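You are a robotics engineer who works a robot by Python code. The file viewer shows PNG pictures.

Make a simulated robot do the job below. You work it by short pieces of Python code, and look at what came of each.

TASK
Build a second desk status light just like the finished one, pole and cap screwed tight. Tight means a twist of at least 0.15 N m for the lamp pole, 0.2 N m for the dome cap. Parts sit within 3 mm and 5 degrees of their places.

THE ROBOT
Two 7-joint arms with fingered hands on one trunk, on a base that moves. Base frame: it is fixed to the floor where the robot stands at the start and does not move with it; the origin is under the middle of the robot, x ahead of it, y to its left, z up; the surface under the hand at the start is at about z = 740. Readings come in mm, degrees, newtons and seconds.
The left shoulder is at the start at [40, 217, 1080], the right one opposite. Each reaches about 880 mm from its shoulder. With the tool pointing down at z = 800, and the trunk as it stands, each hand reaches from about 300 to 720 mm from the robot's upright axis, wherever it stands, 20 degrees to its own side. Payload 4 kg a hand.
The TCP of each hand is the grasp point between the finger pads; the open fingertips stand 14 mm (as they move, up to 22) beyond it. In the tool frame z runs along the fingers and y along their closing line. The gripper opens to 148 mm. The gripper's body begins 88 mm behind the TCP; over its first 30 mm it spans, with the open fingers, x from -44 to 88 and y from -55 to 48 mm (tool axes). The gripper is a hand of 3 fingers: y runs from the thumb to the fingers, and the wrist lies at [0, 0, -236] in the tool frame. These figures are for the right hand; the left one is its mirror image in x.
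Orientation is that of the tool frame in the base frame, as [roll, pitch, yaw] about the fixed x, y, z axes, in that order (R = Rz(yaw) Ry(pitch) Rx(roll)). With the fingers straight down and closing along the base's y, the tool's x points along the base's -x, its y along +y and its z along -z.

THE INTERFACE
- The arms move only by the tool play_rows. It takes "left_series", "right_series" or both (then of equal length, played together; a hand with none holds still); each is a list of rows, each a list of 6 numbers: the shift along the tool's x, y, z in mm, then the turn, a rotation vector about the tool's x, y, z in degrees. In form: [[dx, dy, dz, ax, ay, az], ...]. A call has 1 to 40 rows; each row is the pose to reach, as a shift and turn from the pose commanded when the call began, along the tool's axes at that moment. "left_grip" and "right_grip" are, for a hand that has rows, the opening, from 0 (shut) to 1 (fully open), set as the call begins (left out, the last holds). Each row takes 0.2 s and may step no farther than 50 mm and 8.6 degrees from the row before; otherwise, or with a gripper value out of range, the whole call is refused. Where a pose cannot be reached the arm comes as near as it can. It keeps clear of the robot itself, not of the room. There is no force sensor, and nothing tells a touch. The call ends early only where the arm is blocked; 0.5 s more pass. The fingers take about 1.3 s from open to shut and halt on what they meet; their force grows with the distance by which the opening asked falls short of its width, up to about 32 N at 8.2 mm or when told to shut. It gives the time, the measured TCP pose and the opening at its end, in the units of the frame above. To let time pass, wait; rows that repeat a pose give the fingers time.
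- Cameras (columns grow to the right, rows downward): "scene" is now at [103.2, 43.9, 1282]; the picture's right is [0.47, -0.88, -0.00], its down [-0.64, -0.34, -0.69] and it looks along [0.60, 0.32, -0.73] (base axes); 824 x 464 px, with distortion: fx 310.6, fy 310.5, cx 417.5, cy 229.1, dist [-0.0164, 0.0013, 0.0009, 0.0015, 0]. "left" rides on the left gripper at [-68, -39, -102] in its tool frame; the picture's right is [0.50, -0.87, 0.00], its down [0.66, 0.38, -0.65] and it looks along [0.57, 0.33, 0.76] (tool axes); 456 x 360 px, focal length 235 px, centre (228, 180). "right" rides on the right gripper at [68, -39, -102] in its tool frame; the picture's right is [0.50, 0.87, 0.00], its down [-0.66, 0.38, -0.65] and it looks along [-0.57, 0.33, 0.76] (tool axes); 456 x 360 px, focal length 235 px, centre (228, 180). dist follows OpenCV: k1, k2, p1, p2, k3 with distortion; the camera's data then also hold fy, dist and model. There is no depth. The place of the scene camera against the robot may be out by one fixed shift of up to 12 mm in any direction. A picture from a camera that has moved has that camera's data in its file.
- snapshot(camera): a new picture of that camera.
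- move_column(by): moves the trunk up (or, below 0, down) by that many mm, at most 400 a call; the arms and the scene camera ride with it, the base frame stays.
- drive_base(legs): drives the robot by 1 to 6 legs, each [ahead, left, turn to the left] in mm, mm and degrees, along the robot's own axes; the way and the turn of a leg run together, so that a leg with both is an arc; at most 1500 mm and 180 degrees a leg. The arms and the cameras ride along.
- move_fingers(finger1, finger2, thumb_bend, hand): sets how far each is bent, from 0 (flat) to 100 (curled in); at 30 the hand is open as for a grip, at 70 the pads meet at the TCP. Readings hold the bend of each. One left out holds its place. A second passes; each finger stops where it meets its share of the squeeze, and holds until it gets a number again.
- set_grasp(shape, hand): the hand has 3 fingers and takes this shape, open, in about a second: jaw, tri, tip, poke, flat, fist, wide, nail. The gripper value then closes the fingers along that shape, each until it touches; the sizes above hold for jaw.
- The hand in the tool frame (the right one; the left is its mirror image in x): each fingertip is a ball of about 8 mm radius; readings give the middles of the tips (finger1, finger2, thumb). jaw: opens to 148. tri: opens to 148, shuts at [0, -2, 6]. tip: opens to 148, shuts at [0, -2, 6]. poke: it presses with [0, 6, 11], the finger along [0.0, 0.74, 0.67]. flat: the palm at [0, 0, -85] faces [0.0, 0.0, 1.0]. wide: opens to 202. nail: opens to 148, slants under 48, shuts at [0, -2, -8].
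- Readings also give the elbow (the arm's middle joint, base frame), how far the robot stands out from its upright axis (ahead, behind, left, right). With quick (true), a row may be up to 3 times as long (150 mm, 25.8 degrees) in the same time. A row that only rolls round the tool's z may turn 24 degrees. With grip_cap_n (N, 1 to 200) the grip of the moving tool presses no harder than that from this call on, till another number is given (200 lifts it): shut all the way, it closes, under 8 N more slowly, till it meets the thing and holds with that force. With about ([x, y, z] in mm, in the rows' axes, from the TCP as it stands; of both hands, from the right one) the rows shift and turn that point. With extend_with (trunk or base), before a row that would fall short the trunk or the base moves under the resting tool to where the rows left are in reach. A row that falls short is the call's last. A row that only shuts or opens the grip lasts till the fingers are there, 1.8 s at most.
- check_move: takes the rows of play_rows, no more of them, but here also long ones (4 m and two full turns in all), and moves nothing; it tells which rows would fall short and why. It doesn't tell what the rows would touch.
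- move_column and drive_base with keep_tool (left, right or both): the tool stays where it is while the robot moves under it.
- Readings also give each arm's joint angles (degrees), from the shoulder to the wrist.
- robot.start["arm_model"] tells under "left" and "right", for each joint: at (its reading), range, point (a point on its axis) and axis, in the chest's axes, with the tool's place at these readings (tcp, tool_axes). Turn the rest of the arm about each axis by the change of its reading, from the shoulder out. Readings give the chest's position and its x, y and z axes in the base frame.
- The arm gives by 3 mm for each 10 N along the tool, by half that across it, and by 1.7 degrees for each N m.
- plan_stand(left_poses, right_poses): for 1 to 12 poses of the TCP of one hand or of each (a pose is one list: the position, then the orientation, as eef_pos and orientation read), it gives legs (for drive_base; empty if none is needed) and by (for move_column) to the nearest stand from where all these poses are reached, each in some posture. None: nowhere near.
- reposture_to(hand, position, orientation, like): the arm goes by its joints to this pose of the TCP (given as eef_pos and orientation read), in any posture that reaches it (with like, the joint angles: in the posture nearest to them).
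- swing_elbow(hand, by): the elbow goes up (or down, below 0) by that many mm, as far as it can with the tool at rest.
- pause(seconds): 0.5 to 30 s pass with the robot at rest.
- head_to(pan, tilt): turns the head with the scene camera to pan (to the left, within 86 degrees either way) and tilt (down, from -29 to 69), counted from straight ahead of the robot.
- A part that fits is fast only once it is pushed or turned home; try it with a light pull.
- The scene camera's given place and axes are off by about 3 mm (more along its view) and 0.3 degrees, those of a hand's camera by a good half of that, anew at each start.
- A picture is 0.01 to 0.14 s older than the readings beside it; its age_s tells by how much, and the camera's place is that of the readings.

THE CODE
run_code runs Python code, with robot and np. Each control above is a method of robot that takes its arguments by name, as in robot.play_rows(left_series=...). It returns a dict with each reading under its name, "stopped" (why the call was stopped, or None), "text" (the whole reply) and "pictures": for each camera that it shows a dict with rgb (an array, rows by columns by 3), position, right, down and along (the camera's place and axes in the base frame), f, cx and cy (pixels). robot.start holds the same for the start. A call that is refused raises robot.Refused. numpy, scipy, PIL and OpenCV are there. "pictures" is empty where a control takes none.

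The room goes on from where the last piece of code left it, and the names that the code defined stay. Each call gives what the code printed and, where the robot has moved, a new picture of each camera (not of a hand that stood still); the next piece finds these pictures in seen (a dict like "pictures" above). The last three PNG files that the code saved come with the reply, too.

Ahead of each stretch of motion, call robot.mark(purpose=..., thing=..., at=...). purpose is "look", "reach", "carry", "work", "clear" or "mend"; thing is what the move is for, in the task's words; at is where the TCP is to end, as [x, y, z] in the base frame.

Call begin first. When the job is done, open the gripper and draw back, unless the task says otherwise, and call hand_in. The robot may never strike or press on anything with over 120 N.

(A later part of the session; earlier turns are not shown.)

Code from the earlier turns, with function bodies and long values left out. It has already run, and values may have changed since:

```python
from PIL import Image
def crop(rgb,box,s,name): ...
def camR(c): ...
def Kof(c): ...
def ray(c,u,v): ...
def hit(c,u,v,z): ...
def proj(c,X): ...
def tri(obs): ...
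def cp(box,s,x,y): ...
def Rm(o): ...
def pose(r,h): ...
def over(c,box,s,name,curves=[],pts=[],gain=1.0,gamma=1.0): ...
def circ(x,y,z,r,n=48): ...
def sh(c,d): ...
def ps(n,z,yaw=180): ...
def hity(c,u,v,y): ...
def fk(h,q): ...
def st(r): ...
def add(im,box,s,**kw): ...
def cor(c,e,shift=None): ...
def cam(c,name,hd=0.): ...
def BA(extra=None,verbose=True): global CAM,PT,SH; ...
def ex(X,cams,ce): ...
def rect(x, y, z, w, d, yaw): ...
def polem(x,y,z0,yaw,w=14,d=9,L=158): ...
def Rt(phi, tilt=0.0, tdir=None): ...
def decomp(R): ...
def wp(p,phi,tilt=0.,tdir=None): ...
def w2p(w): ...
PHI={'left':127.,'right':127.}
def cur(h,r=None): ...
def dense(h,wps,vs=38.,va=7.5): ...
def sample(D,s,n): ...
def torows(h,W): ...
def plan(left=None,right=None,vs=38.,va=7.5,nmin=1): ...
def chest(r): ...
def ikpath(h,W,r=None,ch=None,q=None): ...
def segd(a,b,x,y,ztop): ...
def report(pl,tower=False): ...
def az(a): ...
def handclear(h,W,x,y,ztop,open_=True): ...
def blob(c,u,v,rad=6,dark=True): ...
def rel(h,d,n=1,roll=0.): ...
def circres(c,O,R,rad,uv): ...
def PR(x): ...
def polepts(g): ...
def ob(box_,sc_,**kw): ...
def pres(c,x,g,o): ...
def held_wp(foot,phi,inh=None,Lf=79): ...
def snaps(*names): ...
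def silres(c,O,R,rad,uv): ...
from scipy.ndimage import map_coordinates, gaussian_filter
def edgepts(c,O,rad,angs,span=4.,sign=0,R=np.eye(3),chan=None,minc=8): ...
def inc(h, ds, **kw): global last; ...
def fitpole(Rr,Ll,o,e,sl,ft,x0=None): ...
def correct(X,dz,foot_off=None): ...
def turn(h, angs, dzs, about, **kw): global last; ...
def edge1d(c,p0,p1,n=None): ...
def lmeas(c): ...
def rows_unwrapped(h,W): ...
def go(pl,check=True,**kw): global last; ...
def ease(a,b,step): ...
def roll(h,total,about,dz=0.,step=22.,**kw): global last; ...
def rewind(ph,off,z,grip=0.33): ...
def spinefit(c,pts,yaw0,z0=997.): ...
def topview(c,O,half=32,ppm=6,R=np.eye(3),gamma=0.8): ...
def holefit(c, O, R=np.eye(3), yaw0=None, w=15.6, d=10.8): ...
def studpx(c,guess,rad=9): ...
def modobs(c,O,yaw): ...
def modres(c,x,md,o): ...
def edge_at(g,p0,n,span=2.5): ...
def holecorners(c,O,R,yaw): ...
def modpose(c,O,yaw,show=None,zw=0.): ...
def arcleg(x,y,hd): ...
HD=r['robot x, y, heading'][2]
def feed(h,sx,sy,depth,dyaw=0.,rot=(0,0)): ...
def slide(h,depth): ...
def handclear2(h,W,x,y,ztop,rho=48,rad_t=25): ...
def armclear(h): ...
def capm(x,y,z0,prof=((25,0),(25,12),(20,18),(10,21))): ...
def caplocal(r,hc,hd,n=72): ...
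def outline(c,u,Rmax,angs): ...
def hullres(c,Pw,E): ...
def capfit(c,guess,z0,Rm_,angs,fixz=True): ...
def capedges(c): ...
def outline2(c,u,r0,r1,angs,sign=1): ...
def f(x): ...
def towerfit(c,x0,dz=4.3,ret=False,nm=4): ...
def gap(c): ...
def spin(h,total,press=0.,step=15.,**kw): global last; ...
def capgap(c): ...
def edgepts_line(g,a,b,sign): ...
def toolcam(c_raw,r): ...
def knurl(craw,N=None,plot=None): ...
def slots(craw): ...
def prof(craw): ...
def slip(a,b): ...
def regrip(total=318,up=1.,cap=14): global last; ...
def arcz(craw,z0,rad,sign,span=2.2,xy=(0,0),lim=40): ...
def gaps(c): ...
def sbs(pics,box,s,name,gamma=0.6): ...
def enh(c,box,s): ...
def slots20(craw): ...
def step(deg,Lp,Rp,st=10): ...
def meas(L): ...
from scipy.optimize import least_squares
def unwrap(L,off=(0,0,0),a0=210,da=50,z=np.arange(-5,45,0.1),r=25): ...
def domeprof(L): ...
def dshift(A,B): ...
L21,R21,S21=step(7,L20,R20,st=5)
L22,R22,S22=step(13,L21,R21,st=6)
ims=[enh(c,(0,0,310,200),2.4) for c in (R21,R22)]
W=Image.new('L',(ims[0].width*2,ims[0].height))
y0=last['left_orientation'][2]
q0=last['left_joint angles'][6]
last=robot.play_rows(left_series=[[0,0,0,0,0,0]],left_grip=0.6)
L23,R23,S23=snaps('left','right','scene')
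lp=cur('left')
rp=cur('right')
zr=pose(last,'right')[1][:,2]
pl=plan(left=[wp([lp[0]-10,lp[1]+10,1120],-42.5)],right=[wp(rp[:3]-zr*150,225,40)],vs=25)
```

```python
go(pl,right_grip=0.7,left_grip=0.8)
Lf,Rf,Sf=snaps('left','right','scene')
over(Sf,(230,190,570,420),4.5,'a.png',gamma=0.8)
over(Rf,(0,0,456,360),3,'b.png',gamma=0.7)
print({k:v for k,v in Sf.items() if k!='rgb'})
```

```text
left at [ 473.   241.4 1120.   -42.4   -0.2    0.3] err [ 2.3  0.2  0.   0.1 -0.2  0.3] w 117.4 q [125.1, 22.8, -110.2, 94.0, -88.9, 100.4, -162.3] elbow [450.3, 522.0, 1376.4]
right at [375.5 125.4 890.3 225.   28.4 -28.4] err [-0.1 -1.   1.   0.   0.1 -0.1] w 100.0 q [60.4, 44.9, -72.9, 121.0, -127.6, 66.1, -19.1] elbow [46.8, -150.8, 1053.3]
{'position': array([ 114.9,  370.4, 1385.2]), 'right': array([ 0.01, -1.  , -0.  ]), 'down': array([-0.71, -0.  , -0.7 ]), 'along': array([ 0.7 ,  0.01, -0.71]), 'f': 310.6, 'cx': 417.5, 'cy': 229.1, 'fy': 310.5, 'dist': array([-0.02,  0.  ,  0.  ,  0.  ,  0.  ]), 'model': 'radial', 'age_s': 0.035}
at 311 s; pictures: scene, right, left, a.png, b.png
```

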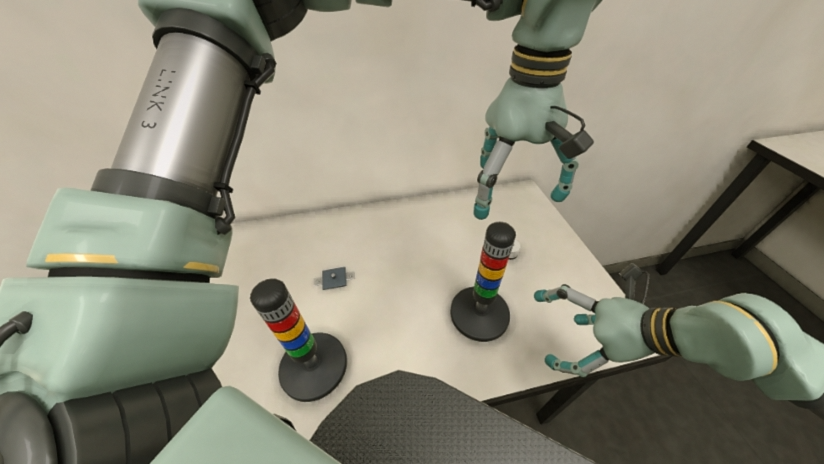

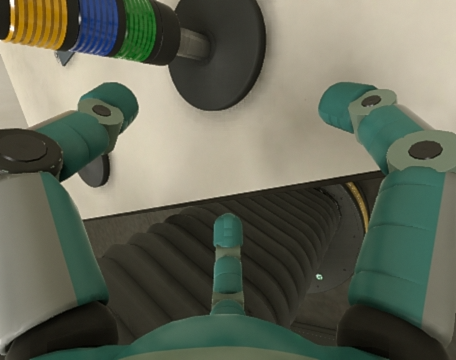

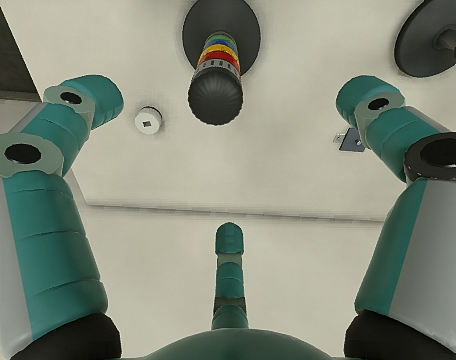

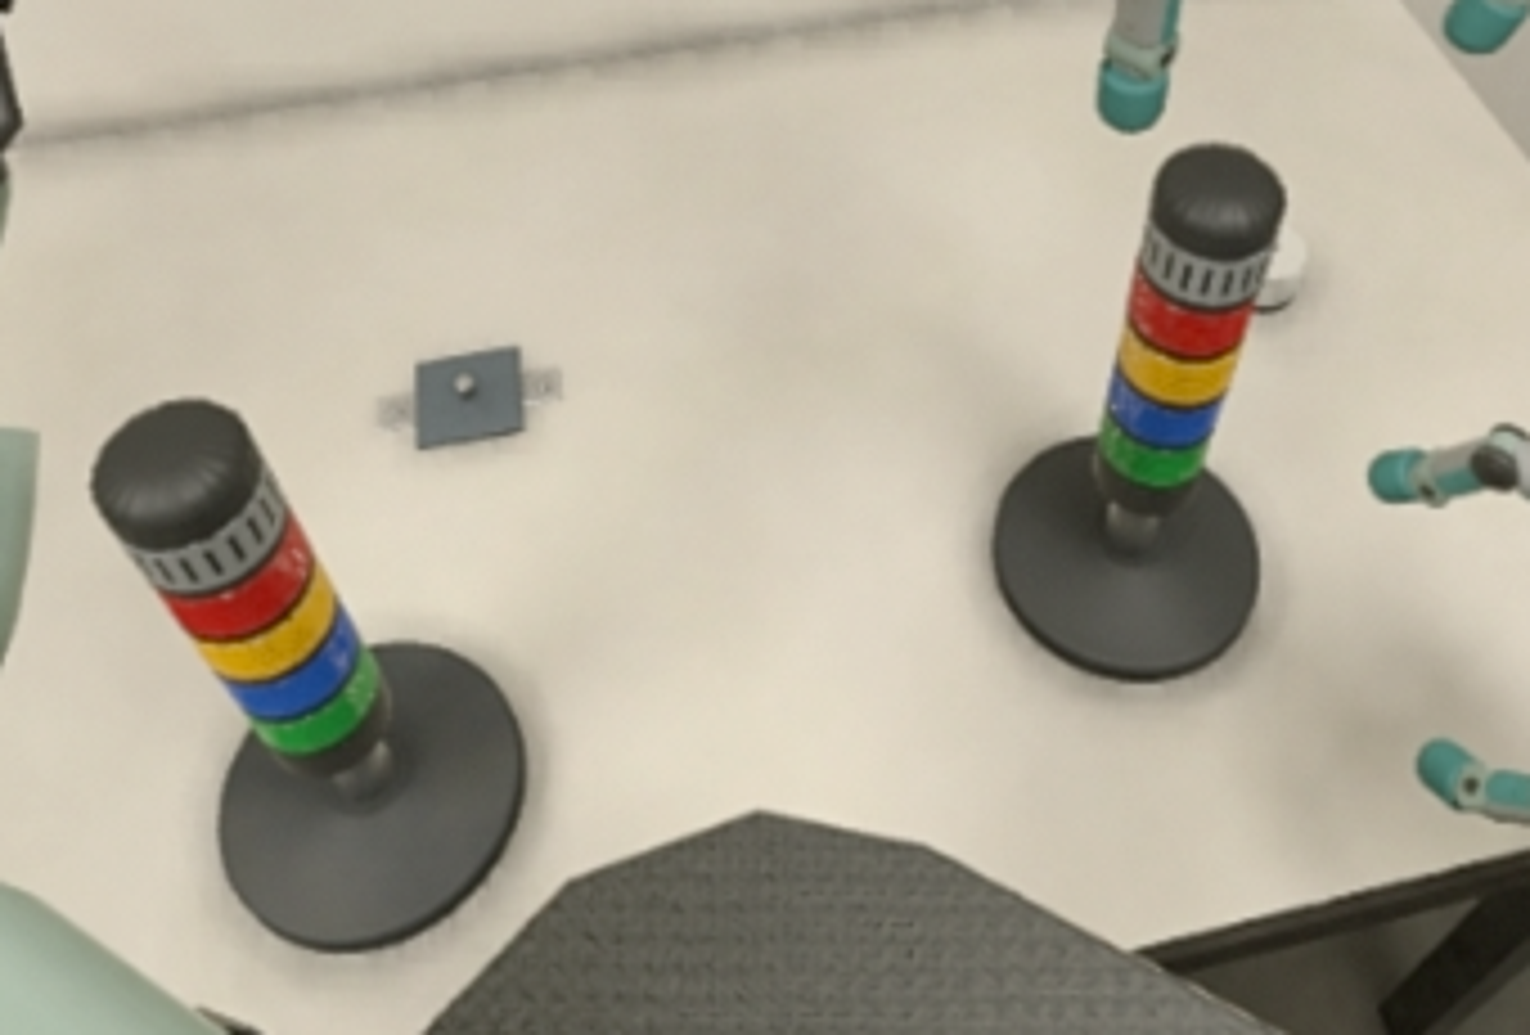

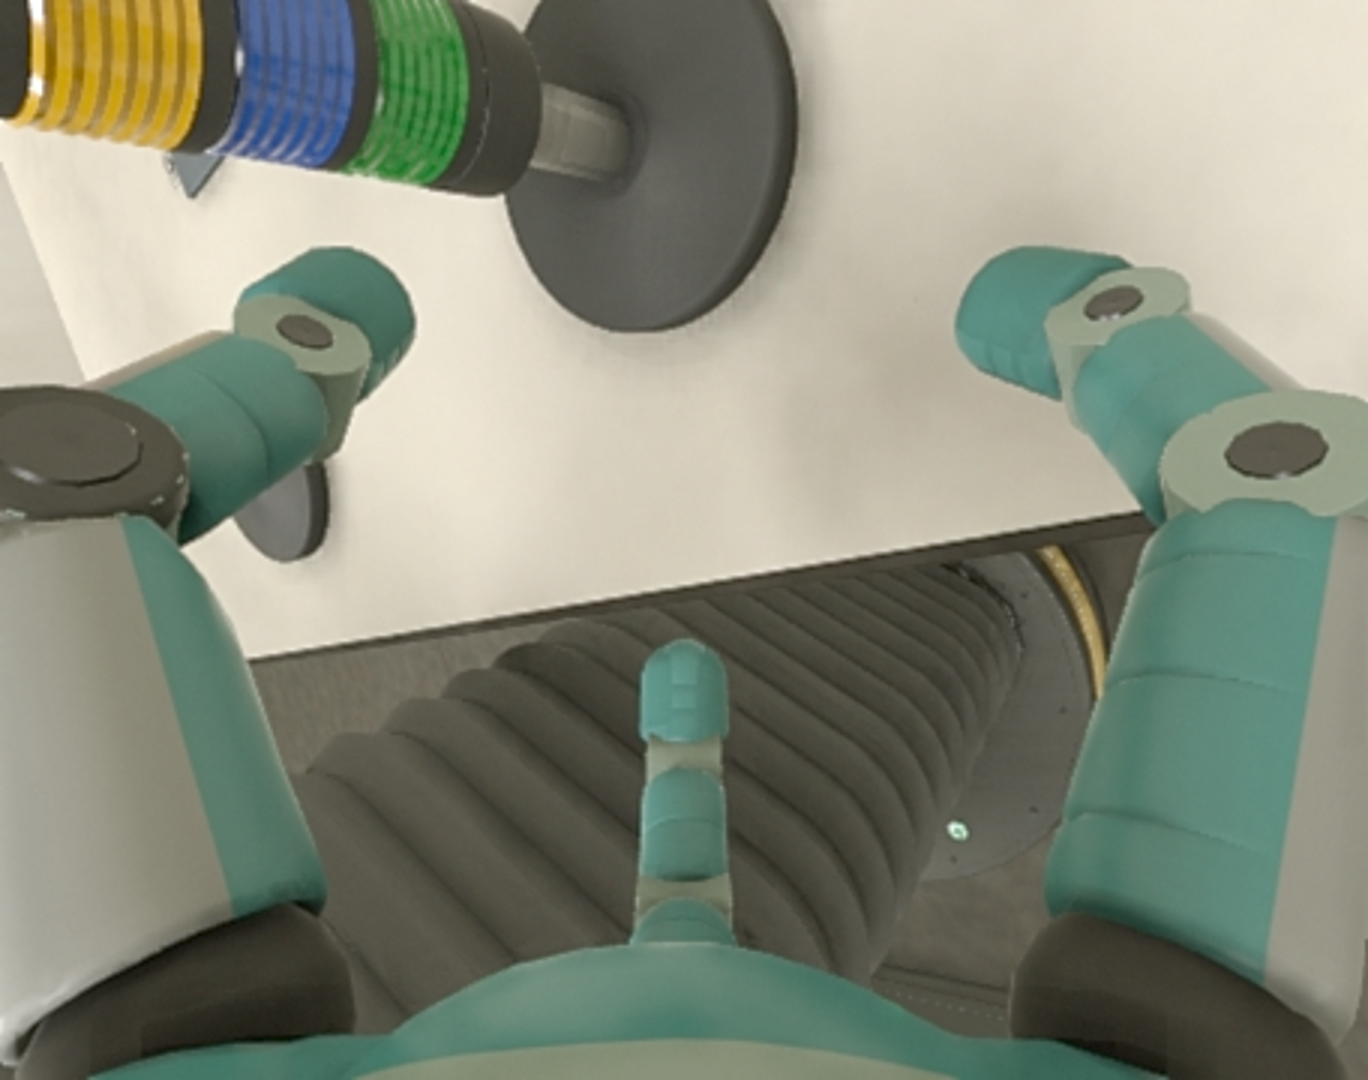

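```python
fr=[snaps('scene')[0] for _ in range(8)]
Sa=dict(fr[0]); Sa['rgb']=np.mean([f['rgb'] for f in fr],0)
c=cam(Sa,'scene',HD); g=c['rgb'].astype(float).mean(2); C=np.array(c['position'])
def samp(P): return map_coordinates(g,proj(c,P).T[::-1],order=1)
def fitbase(x0):
    x=np.array(x0,float)
    for it in range(4):
        d=np.arctan2(C[1]-x[1],C[0]-x[0]); pts=[]
        for da in list(range(-60,61,10))+list(range(100,141,8))+list(range(-140,-99,8)):
            a=d+np.radians(da); z=740 if abs(da)<90 else 750; rr=np.arange(x[2]-8,x[2]+8,0.2)
            v=samp(np.c_[x[0]+rr*np.cos(a),x[1]+rr*np.sin(a),0*rr+z]); m=v[5:]-v[:-5]; w=np.clip(m-.6*m.max(),0,None); r=w@(rr[5:]-0.5)/w.sum()
            pts.append([x[0]+r*np.cos(a),x[1]+r*np.sin(a)])
        pts=np.array(pts); s=least_squares(lambda p:np.hypot(*(pts-p[:2]).T)-p[2],x,loss='soft_l1',f_scale=.3); x=s.x
    return x
import PIL.ImageDraw as ID
ims=[];res=[]
for x0 in ([360,596,65],[480,231.5,65]):
    x=fitbase(x0); d=np.arctan2(C[1]-x[1],C[0]-x[0]); z=np.arange(800,1030,0.1); a=d+np.radians(np.arange(-40,40.1,1))
    A,Z=np.meshgrid(a,z); P=np.c_[x[0]+25*np.cos(A).ravel(),x[1]+25*np.sin(A).ravel(),Z.ravel()]; uv=proj(c,P).T[::-1]
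    U=np.stack([map_coordinates(c['rgb'][...,k].astype(float),uv,order=1).reshape(A.shape) for k in range(3)],-1)
    ims.append(U[::-1]); p=U[:,20:61].mean(1).max(1); ps=gaussian_filter(p,8)
    mins=[round(z[i],1) for i in range(60,len(z)-60) if ps[i]==ps[i-60:i+60].min() and 850<z[i]<990]
    i0=np.searchsorted(z,992); gr=np.gradient(ps); print(x.round(1),'dark rings',mins,'cap edge',round(z[i0+gr[i0:i0+200].argmin()],1))
Image.fromarray(np.hstack(ims).clip(0,255).astype(np.uint8)).resize((600,1150)).save('a.png')
```

```text
code134:11: RuntimeWarning: invalid value encountered in scalar divide
  v=samp(np.c_[x[0]+rr*np.cos(a),x[1]+rr*np.sin(a),0*rr+z]); m=v[5:]-v[:-5]; w=np.clip(m-.6*m.max(),0,None); r=w@(rr[5:]-0.5)/w.sum()
Traceback (most recent call last):
  File "code134", line 18, in <module>
    x=fitbase(x0); d=np.arctan2(C[1]-x[1],C[0]-x[0]); z=np.arange(800,1030,0.1); a=d+np.radians(np.arange(-40,40.1,1))
  File "code134", line 13, in fitbase
    pts=np.array(pts); s=least_squares(lambda p:np.hypot(*(pts-p[:2]).T)-p[2],x,loss='soft_l1',f_scale=.3); x=s.x
                         ~~~~~~~~~~~~~^^^^^^^^^^^^^^^^^^^^^^^^^^^^^^^^^^^^^^^^^^^^^^^^^^^^^^^^^^^^^^^^^^^^
ValueError: Residuals are not finite in the initial point.
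at 311 s; pictures: none, as the robot has not moved
```

```python
def fitbase(x0):
    x=np.array(x0,float)
    for it,hw in enumerate((20,10,6,6)):
        d=np.arctan2(C[1]-x[1],C[0]-x[0]); pts=[]
        for da in list(range(-60,61,10))+list(range(100,141,8))+list(range(-140,-99,8)):
            a=d+np.radians(da); z=740 if abs(da)<90 else 750; rr=np.arange(x[2]-hw,x[2]+hw,0.2)
            v=samp(np.c_[x[0]+rr*np.cos(a),x[1]+rr*np.sin(a),0*rr+z]); m=v[5:]-v[:-5]
            if m.max()<8: continue
            w=np.clip(m-.6*m.max(),0,None); r=w@(rr[5:]-0.5)/w.sum()
            pts.append([x[0]+r*np.cos(a),x[1]+r*np.sin(a)])
        pts=np.array(pts); s=least_squares(lambda p:np.hypot(*(pts-p[:2]).T)-p[2],x,loss='soft_l1',f_scale=.3); x=s.x
    print(len(pts),np.abs(s.fun).mean().round(2)); return x
ims=[];cv=[]
for x0 in ([360,596,70],[480,231.5,70]):
    x=fitbase(x0); d=np.arctan2(C[1]-x[1],C[0]-x[0]); z=np.arange(800,1030,0.1); a=d+np.radians(np.arange(-40,40.1,1))
    A,Z=np.meshgrid(a,z); P=np.c_[x[0]+25*np.cos(A).ravel(),x[1]+25*np.sin(A).ravel(),Z.ravel()]; uv=proj(c,P).T[::-1]
    U=np.stack([map_coordinates(c['rgb'][...,k].astype(float),uv,order=1).reshape(A.shape) for k in range(3)],-1)
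    ims.append(U[::-1]); p=U[:,20:61].mean(1).max(1); ps=gaussian_filter(p,8)
    mins=[float(round(z[i],1)) for i in range(60,len(z)-60) if ps[i]==ps[i-60:i+60].min() and 850<z[i]<990]
    i0=np.searchsorted(z,992); gr=np.gradient(ps); print(x.round(1),'dark rings',mins,'cap edge',round(z[i0+gr[i0:i0+200].argmin()],1))
    t=np.radians(np.arange(0,361,5))
    cv+= [np.c_[x[0]+r*np.cos(t),x[1]+r*np.sin(t),0*t+zz] for r,zz in((x[2],740),(x[2],750),(25,1000),(25,1013))]
Image.fromarray(np.hstack(ims).clip(0,255).astype(np.uint8)).resize((600,1150)).save('a.png')
over(c,(230,190,570,420),4.5,'b.png',curves=cv,gamma=0.8)
```

```text
25 0.2
[359.2 586.7  68. ] dark rings [875.4, 906.5, 940.1, 972.3, 985.4] cap edge 1000.4
25 0.23
[480.1 228.3  68. ] dark rings [876.0, 905.4, 925.8, 940.2, 971.8, 987.7] cap edge 999.5
at 311 s; pictures: a.png, b.png
```

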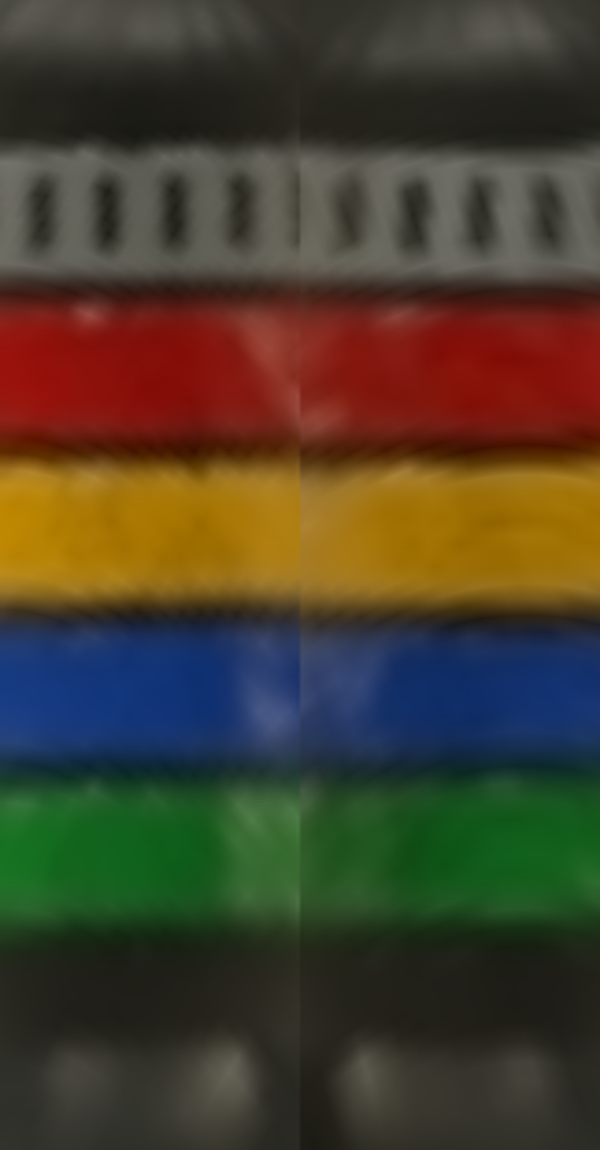

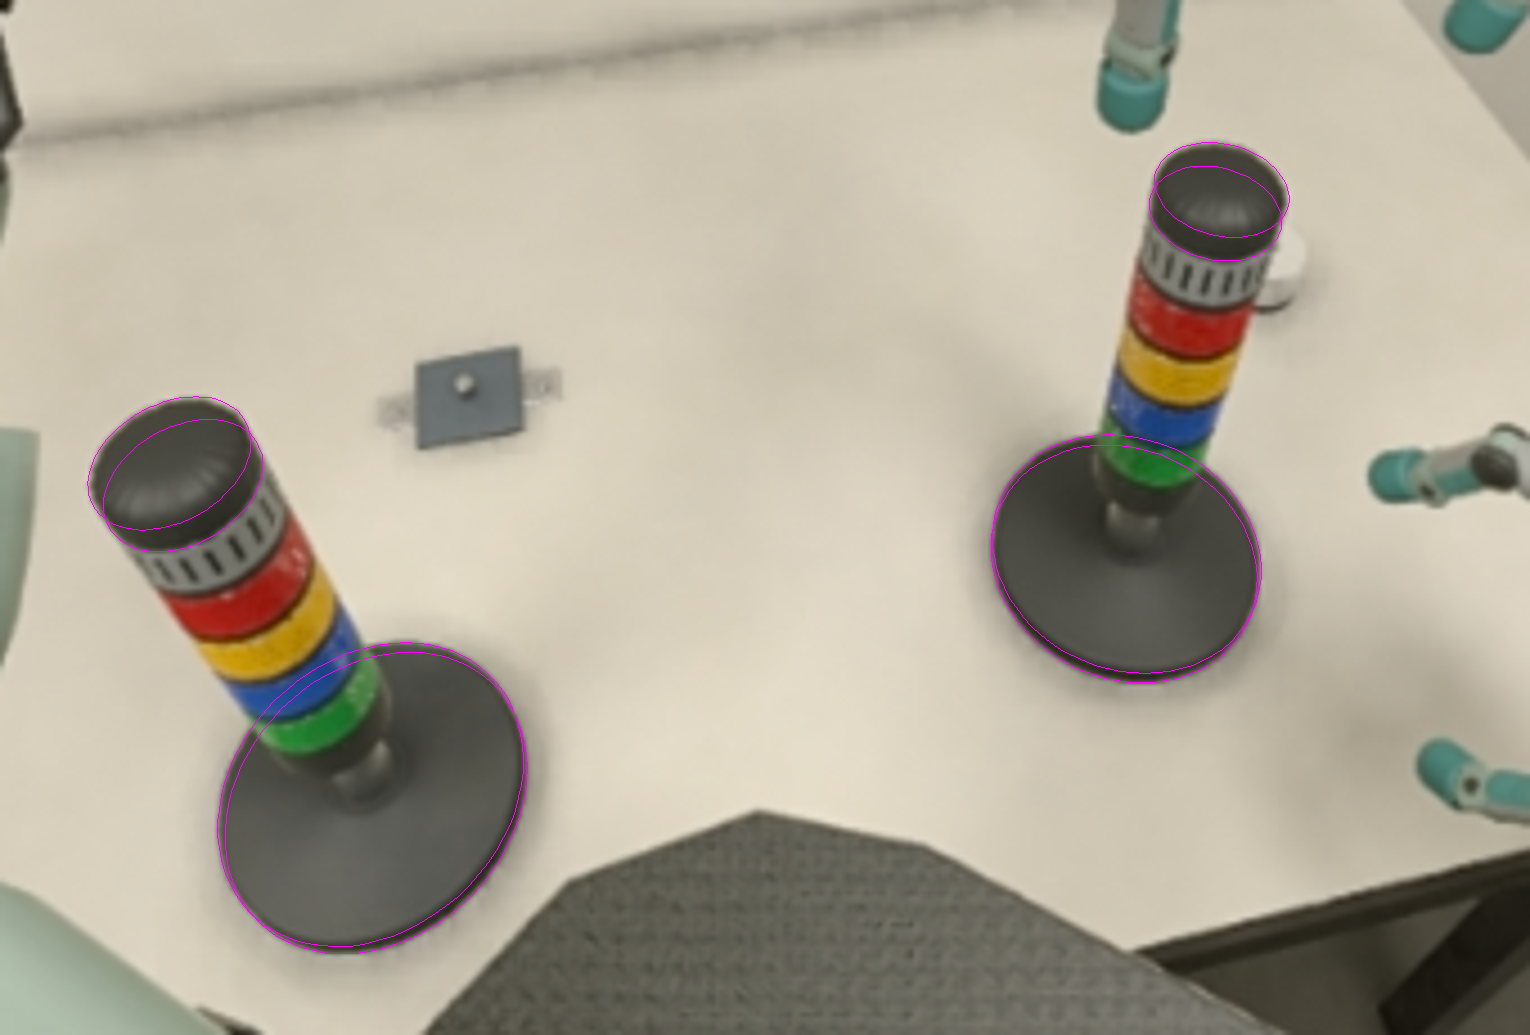

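Request:
hand_in()

```text
Handed in.
```

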